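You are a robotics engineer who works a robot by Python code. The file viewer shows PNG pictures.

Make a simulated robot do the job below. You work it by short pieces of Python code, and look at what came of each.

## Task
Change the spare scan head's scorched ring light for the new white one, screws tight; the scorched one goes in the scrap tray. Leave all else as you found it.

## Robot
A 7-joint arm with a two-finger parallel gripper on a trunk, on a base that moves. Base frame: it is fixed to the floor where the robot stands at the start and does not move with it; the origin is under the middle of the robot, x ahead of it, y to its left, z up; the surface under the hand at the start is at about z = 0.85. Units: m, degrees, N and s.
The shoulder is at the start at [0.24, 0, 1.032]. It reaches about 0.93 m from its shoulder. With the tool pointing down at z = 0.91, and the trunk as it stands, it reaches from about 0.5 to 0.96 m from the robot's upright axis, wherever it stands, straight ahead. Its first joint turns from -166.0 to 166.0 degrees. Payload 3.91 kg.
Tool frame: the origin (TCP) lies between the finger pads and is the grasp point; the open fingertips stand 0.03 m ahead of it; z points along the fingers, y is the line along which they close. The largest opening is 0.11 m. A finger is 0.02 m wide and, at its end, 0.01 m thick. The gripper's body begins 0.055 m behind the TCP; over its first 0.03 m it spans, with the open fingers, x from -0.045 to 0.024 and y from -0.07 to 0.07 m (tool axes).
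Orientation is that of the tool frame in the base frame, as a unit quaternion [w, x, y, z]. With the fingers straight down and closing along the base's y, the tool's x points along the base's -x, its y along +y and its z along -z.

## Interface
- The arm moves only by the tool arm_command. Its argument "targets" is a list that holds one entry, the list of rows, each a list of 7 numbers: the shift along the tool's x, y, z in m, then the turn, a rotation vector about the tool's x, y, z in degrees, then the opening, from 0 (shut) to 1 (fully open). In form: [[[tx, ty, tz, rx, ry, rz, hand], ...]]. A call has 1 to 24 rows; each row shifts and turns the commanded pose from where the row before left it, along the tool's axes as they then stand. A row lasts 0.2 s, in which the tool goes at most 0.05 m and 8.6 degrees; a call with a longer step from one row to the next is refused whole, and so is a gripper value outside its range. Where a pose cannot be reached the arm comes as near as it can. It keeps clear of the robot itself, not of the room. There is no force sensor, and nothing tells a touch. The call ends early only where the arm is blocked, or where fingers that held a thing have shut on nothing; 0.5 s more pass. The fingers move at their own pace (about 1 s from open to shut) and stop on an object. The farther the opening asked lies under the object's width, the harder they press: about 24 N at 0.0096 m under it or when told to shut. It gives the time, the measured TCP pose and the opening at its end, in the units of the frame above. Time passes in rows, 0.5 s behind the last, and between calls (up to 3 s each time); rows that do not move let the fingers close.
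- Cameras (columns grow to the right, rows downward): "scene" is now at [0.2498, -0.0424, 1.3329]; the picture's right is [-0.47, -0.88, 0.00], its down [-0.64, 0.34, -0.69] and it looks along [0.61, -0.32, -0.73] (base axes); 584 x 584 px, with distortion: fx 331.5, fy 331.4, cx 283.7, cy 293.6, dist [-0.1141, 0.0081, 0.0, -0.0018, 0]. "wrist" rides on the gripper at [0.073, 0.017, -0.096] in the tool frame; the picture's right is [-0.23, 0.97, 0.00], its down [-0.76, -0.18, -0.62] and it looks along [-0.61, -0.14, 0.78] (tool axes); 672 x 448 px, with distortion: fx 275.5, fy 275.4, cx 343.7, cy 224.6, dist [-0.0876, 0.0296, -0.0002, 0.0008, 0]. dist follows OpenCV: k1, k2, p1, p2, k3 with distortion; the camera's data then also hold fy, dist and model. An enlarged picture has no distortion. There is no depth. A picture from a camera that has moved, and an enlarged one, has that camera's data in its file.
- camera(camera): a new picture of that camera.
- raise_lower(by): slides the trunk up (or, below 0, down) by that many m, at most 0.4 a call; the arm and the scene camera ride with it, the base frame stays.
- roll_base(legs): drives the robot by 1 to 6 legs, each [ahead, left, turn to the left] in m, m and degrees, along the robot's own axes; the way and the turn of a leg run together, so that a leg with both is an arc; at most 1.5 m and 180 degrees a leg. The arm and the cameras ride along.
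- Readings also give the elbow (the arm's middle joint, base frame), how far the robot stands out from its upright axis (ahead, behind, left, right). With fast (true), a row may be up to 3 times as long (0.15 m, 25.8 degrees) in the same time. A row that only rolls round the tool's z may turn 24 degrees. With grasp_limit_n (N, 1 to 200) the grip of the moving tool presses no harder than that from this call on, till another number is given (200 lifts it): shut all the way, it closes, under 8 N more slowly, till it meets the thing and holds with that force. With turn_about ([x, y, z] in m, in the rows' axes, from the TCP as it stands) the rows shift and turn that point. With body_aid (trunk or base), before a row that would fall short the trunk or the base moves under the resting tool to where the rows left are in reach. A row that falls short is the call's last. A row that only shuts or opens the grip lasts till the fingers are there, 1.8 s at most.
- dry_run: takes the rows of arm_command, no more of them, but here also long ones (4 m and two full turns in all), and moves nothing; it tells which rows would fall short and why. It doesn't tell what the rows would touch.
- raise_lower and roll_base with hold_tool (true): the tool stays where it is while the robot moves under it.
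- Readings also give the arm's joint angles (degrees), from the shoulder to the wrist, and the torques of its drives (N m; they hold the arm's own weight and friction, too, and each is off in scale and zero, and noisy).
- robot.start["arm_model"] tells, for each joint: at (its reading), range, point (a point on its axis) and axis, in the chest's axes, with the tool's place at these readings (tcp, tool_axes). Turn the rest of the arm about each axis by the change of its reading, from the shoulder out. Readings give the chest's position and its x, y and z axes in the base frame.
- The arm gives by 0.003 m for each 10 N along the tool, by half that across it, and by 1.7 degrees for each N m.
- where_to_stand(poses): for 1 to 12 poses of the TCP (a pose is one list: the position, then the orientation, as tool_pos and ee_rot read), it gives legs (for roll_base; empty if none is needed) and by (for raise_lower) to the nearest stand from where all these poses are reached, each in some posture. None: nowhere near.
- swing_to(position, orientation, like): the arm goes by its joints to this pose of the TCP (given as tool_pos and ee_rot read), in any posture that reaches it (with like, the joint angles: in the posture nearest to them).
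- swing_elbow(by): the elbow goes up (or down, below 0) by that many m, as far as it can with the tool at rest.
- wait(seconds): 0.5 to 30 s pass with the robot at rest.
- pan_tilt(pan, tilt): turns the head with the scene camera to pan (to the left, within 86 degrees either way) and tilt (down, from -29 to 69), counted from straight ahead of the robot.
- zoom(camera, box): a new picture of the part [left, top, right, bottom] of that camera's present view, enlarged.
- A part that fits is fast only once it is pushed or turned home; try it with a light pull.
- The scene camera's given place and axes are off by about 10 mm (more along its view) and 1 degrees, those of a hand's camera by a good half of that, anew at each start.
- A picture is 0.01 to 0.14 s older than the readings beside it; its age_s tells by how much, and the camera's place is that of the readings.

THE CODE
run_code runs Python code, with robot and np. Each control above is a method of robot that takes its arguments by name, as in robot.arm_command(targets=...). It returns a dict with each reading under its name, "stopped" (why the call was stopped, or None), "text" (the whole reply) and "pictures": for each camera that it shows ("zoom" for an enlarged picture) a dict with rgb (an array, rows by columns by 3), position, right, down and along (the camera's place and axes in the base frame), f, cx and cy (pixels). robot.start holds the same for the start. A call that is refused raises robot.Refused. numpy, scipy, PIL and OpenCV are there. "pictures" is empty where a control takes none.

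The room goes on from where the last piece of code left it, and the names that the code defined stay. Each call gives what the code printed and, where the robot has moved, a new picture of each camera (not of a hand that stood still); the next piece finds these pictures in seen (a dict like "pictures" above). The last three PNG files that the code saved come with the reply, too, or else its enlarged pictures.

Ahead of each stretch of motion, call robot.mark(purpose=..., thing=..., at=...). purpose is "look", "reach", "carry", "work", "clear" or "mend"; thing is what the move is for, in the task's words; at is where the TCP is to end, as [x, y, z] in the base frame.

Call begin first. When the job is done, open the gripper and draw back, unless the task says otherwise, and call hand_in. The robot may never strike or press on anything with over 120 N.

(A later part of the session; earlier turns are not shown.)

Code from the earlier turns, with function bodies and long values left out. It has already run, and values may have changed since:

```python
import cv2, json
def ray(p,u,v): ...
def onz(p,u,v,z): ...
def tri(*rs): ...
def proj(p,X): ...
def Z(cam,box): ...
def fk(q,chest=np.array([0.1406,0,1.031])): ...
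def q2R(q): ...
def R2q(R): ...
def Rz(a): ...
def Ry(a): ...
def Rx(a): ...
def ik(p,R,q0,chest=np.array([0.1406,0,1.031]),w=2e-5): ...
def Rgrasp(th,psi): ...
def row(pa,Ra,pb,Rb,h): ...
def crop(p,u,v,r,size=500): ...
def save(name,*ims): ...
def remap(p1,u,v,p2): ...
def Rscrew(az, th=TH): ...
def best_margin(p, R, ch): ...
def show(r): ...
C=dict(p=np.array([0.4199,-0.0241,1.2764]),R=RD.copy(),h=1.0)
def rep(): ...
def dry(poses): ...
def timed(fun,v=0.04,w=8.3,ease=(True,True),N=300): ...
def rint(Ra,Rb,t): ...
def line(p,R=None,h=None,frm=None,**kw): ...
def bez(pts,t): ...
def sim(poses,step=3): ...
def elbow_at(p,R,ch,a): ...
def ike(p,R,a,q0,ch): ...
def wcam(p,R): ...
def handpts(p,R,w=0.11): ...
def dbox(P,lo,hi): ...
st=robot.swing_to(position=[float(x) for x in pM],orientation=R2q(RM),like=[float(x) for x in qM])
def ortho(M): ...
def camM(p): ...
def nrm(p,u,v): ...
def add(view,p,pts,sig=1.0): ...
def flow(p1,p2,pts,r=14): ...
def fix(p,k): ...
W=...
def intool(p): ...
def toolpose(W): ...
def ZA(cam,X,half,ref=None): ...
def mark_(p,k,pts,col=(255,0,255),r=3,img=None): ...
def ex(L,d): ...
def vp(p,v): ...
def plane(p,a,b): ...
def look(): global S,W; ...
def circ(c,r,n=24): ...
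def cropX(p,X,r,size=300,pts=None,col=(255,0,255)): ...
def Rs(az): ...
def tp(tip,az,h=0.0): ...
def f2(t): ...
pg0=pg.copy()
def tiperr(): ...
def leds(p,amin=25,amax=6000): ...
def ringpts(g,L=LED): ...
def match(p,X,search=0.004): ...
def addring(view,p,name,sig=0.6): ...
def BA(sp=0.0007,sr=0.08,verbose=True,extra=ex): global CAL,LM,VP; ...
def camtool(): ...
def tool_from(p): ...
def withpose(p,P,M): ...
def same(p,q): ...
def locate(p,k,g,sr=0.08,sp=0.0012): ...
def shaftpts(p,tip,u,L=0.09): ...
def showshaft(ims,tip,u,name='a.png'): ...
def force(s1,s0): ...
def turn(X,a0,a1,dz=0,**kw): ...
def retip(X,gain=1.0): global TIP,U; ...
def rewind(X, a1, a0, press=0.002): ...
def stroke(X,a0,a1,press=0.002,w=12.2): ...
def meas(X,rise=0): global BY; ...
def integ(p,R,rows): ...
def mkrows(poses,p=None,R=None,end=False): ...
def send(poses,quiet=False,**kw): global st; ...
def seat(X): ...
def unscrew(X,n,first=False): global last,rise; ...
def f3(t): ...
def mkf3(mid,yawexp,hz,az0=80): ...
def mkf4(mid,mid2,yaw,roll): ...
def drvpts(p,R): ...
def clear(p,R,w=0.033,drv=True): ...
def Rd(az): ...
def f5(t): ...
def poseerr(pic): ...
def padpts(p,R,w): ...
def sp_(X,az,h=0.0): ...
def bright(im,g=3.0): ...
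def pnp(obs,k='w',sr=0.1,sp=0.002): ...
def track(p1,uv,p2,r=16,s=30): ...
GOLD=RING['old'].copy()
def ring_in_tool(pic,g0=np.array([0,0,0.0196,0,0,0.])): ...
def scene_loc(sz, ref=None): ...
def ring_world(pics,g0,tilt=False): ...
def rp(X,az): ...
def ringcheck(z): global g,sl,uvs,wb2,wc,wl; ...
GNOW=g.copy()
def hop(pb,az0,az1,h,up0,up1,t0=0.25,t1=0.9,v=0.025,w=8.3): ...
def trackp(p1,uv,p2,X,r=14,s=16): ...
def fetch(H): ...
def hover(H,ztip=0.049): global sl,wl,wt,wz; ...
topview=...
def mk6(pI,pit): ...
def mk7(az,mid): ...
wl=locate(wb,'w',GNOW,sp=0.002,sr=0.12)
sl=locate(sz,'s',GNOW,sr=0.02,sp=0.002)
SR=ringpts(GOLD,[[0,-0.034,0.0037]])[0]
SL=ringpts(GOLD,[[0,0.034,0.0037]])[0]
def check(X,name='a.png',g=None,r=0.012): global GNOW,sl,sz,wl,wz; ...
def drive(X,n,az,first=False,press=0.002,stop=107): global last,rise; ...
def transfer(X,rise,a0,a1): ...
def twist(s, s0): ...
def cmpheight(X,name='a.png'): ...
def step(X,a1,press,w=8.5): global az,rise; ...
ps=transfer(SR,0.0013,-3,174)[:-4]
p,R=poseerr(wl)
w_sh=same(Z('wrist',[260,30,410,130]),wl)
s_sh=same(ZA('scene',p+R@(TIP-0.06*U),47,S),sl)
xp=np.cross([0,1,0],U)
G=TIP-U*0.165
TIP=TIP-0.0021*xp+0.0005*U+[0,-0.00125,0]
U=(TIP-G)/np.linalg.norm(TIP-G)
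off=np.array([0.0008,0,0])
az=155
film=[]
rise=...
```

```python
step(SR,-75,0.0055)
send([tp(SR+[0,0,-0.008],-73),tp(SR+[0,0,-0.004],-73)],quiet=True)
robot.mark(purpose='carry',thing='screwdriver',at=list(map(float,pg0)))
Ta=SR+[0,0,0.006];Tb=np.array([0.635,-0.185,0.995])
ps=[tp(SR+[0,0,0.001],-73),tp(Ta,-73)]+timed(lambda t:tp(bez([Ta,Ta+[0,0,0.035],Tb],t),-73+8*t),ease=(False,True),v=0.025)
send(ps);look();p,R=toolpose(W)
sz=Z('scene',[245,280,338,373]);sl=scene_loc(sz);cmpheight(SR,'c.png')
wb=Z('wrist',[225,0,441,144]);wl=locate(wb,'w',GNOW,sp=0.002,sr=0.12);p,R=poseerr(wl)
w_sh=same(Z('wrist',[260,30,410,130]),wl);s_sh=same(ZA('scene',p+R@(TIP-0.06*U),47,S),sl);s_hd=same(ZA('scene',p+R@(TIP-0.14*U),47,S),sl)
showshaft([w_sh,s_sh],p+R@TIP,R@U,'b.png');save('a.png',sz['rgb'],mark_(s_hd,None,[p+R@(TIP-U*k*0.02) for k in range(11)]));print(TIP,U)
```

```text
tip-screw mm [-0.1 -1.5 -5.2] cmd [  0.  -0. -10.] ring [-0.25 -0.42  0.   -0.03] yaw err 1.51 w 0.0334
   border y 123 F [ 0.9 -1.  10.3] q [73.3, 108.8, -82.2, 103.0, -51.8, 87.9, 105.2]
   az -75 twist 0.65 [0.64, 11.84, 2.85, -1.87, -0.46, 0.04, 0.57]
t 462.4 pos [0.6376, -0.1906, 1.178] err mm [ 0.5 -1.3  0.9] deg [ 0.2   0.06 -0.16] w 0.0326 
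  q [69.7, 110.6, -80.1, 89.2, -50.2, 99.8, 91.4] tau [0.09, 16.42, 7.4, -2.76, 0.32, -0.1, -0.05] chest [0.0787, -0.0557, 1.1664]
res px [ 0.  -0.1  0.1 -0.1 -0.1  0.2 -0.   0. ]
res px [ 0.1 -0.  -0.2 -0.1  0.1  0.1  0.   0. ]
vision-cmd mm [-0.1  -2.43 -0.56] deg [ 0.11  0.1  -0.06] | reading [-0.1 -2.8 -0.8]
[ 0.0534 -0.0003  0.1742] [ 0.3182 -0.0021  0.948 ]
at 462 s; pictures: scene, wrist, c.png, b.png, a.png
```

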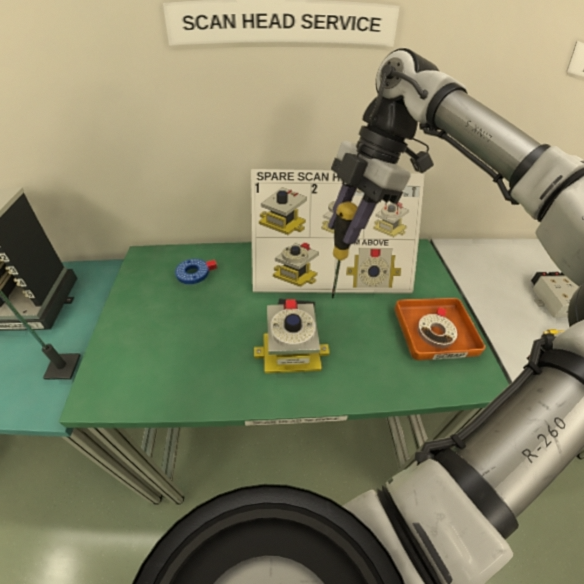

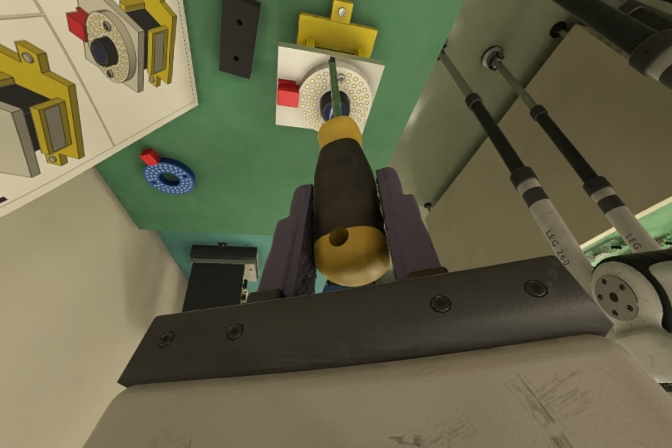

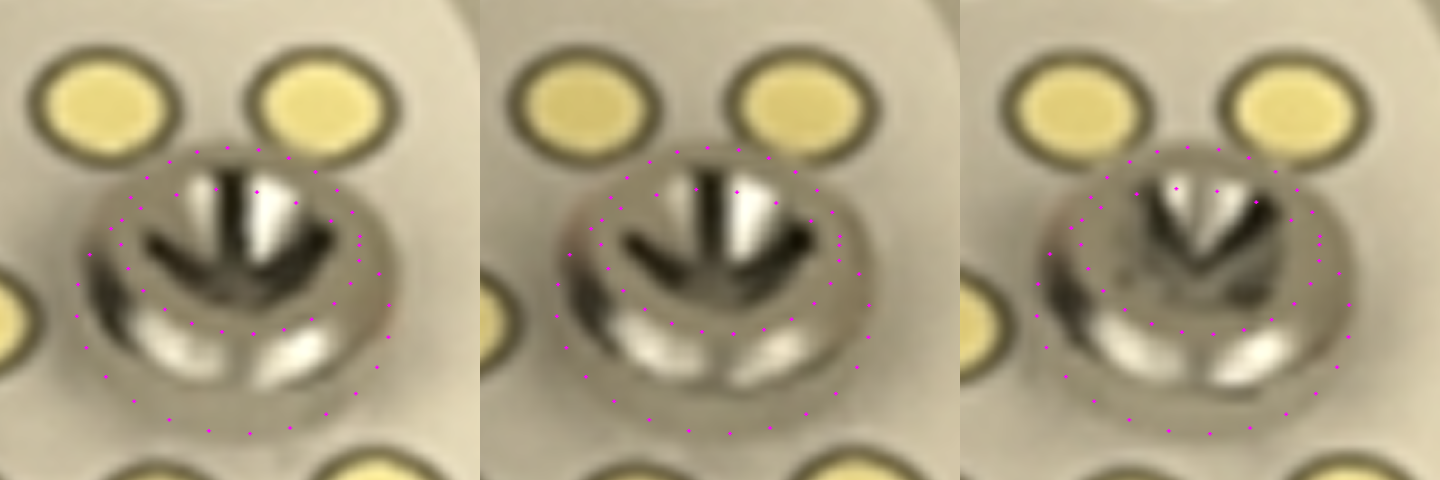

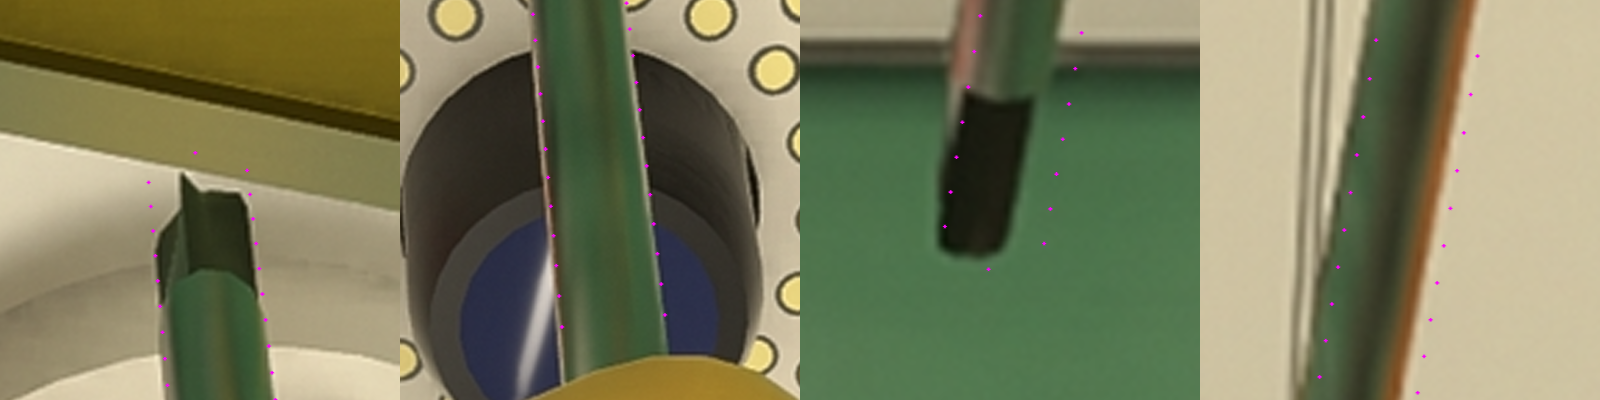

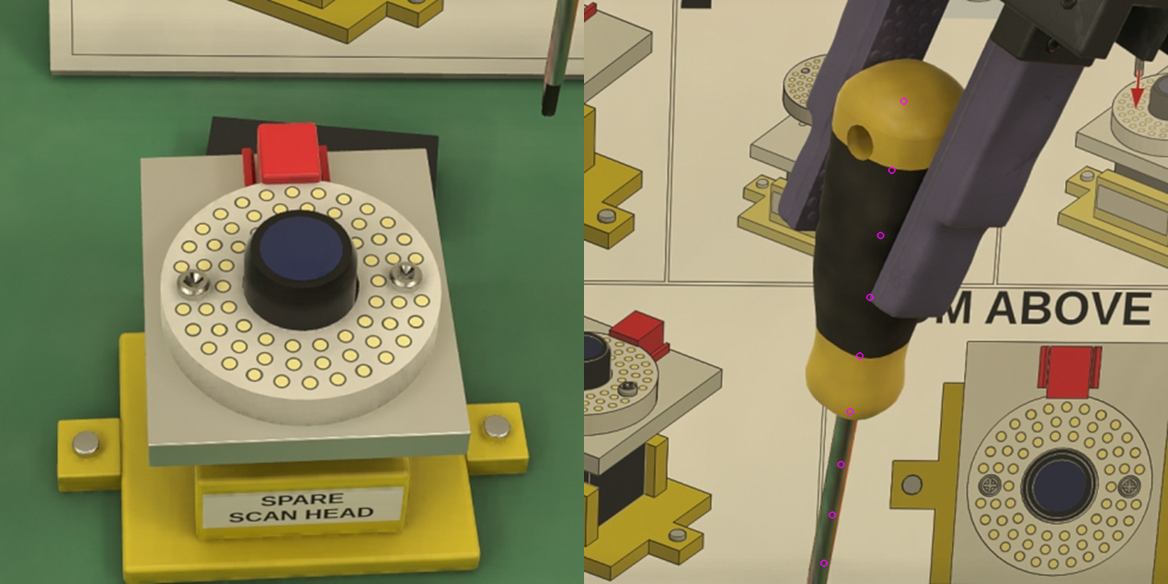

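```python
TIP=np.array([0.0515,-0.0003,0.1735]);U=np.array([np.sin(np.radians(17.8)),-0.002,np.cos(np.radians(17.8))])
C['p']=C['p']+[0,-0.001,0]
ps=line([0.60,-0.35,1.09],Rgrasp(60,0));cl=np.array([clear(p,R) for p,R,h in ps]).min(0);t=dry(ps);print(cl,t)
if t=='every row is in reach' and cl.min()>0.03:
    send(ps)
    pP=np.array([0.566,-0.286,0.93]);RP=Rgrasp(23.5,6.7);pe=np.array([0.568,-0.284,0.873])
    ps=line(pP,RP);ps2=line(pe+[0,0,0.006],RP,frm=ps[-1],v=0.02,ease=(True,False))+[(pe+[0,0,0.002],RP,0.0),(pe,RP,0.0)]
    print(dry(ps+ps2),np.array([clear(p,R) for p,R,h in ps]).min(0))
```

```text
[0.0471 0.0969 0.1141 0.0859] every row is in reach
t 465.2 pos [0.601, -0.3505, 1.0888] err mm [ 1.  -0.5 -1.2] deg [ 0.21 -0.03  0.03] w 0.0326 
  q [99.8, 91.9, -75.9, 115.2, -90.5, 73.1, 16.9] tau [-1.02, 14.43, 8.29, -1.29, -0.11, -0.55, 0.01] chest [0.0786, -0.0557, 1.1664]
every row is in reach [0.0742 0.0685 0.058  0.0643]
at 465 s; pictures: scene, wrist
```

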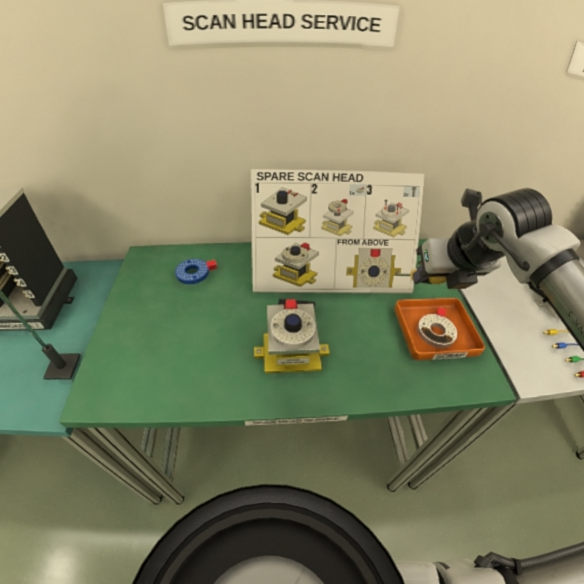

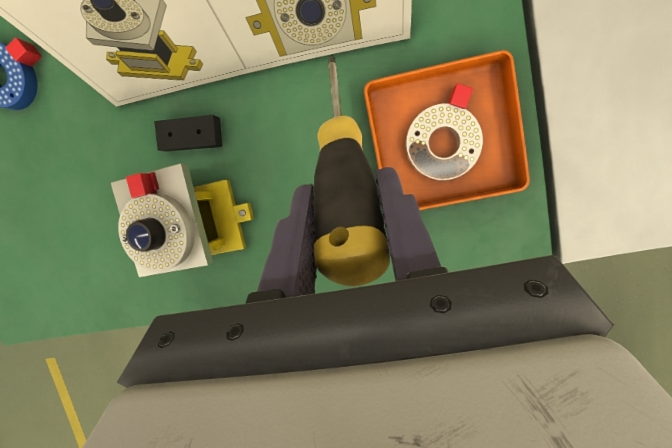

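```python
ok=send(ps+ps2)
if ok:
    robot.mark(purpose='clear',thing='screwdriver',at=[0.54,-0.32,1.03])
    send([(C['p'],C['R'],0.345),(C['p'],C['R'],0.56)])
    pa=C['p'].copy();Ra=C['R'].copy()
    ps=timed(lambda t:(bez([pa,pa+[-0.005,0,0.08],[0.54,-0.32,1.03]],t),rint(Ra,Rgrasp(50,3),np.clip((t-0.2)/0.8,0,1)),0.56 if t<0.35 else 1.0),v=0.03)
    print(len(ps),dry(ps),np.array([clear(p,R,h*0.11,False) for p,R,h in ps]).min(0))
```

```text
t 469.4 pos [0.5664, -0.2841, 0.873] err mm [-1.6 -0.1  0.1] deg [ 0.31 -0.17  0.08] w 0.0326 
  q [116.8, -14.8, -58.1, 126.8, -132.5, 87.2, -57.3] tau [-0.49, 0.01, -2.04, 7.0, 0.9, -0.62, -0.07] chest [0.0787, -0.0557, 1.1666]
t 470.7 pos [0.5664, -0.2842, 0.873] err mm [-1.6 -0.2  0.1] deg [ 0.28 -0.17 -0.08] w 0.0619 
  q [116.8, -14.8, -58.1, 126.8, -132.5, 87.2, -57.4] tau [-0.28, -0.02, -2.24, 7.14, 0.88, -0.54, -0.07] chest [0.0787, -0.0557, 1.1666]
8 every row is in reach [0.0598 0.1944 0.0145 0.0338]
at 471 s; pictures: scene, wrist
```

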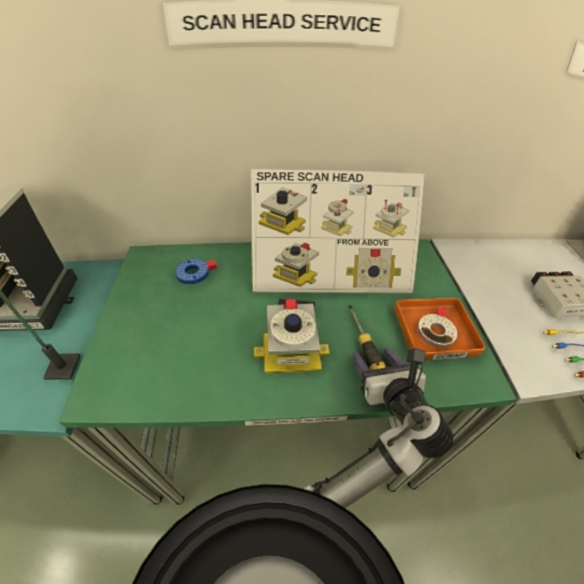

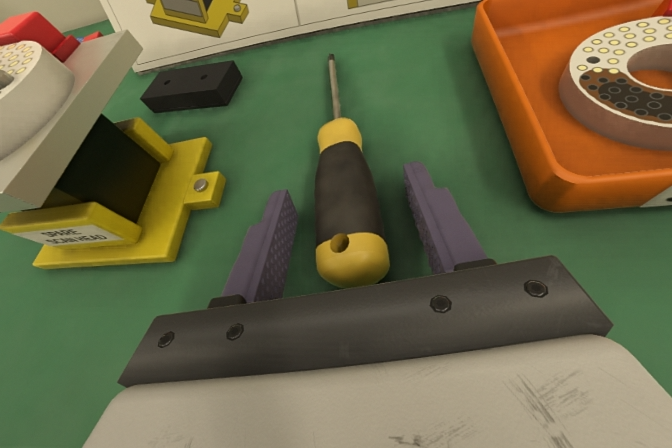

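```python
send(ps);look()
a=Z('scene',[245,280,338,373]);b=Z('scene',[160,160,500,500]);c=ZA('wrist',GOLD[:3],85,W)
sl=scene_loc(a);ring_world([sl],GNOW)
save('a.png',a['rgb'],mark_(b,'s',[LM[k] for k in('tip','sdh','bN','bF','kFR','kFL','cC')]+[[0.7323,-0.3785,0.876],[0.7299,-0.5376,0.877]]));save('b.png',c['rgb'],mark_(W,'w',[LM[k] for k in('tip','sdh','k1','k2')]))
```

```text
t 472.8 pos [0.5387, -0.3216, 1.0308] err mm [-1.3 -1.6  0.8] deg [ 0.06  0.14 -0.21] w 0.1095 
  q [99.4, 43.5, -56.1, 132.4, -117.6, 100.6, 1.9] tau [-0.51, 11.54, 4.54, 2.75, 0.04, -0.66, -0.04] chest [0.0787, -0.0556, 1.1658]
res px [-0.  -0.   0.1 -0.1 -0.1 -0.  -0.   0.1]
ring-seat mm [-0.23 -0.39  0.03] yaw -0.03 tilt [-0. -0.] [60] rms 0.25
at 473 s; pictures: scene, wrist, a.png, b.png
```

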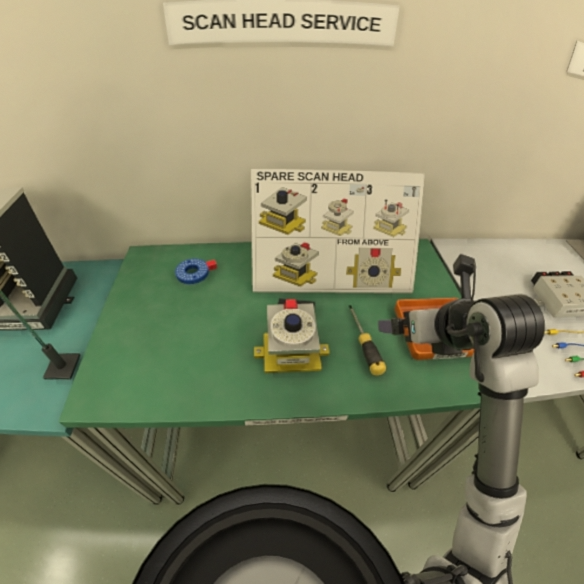

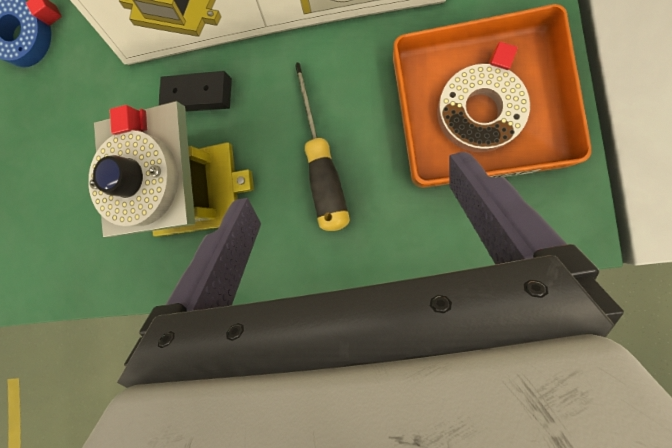

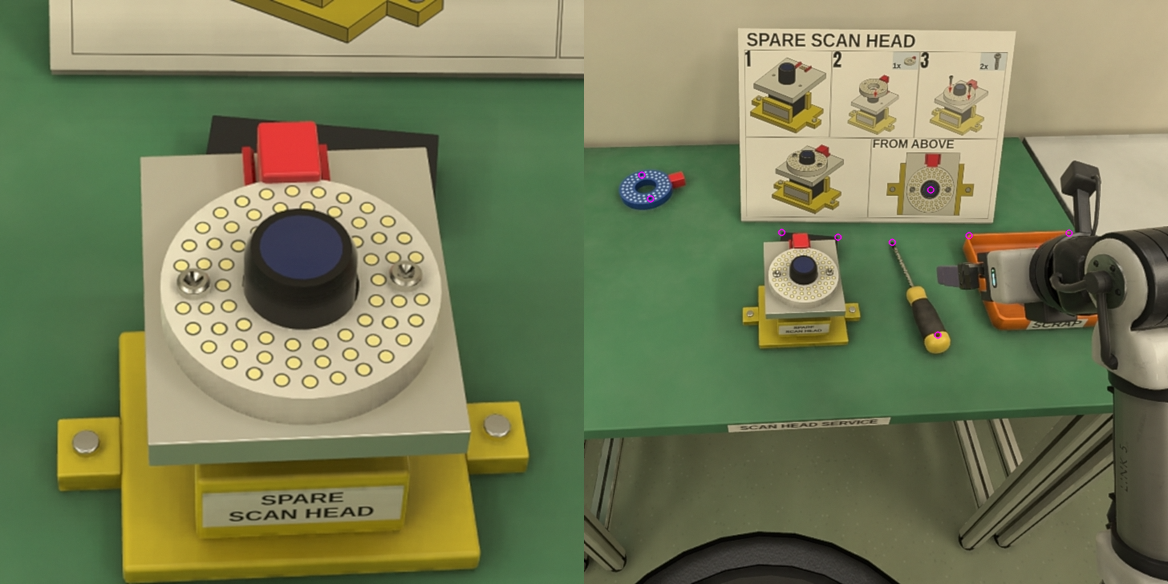

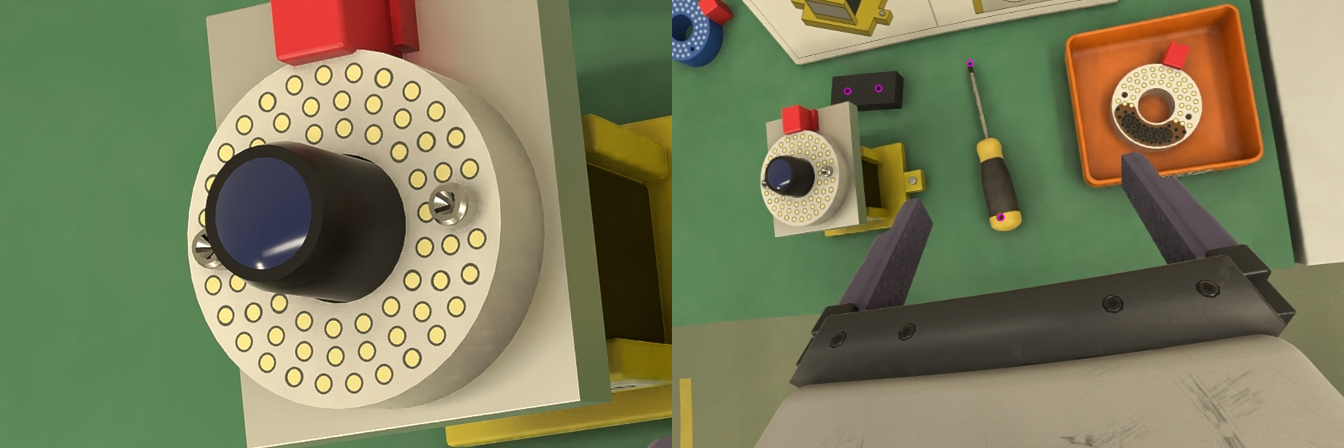

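Request:
hand_in()

```text
Handed in.
```

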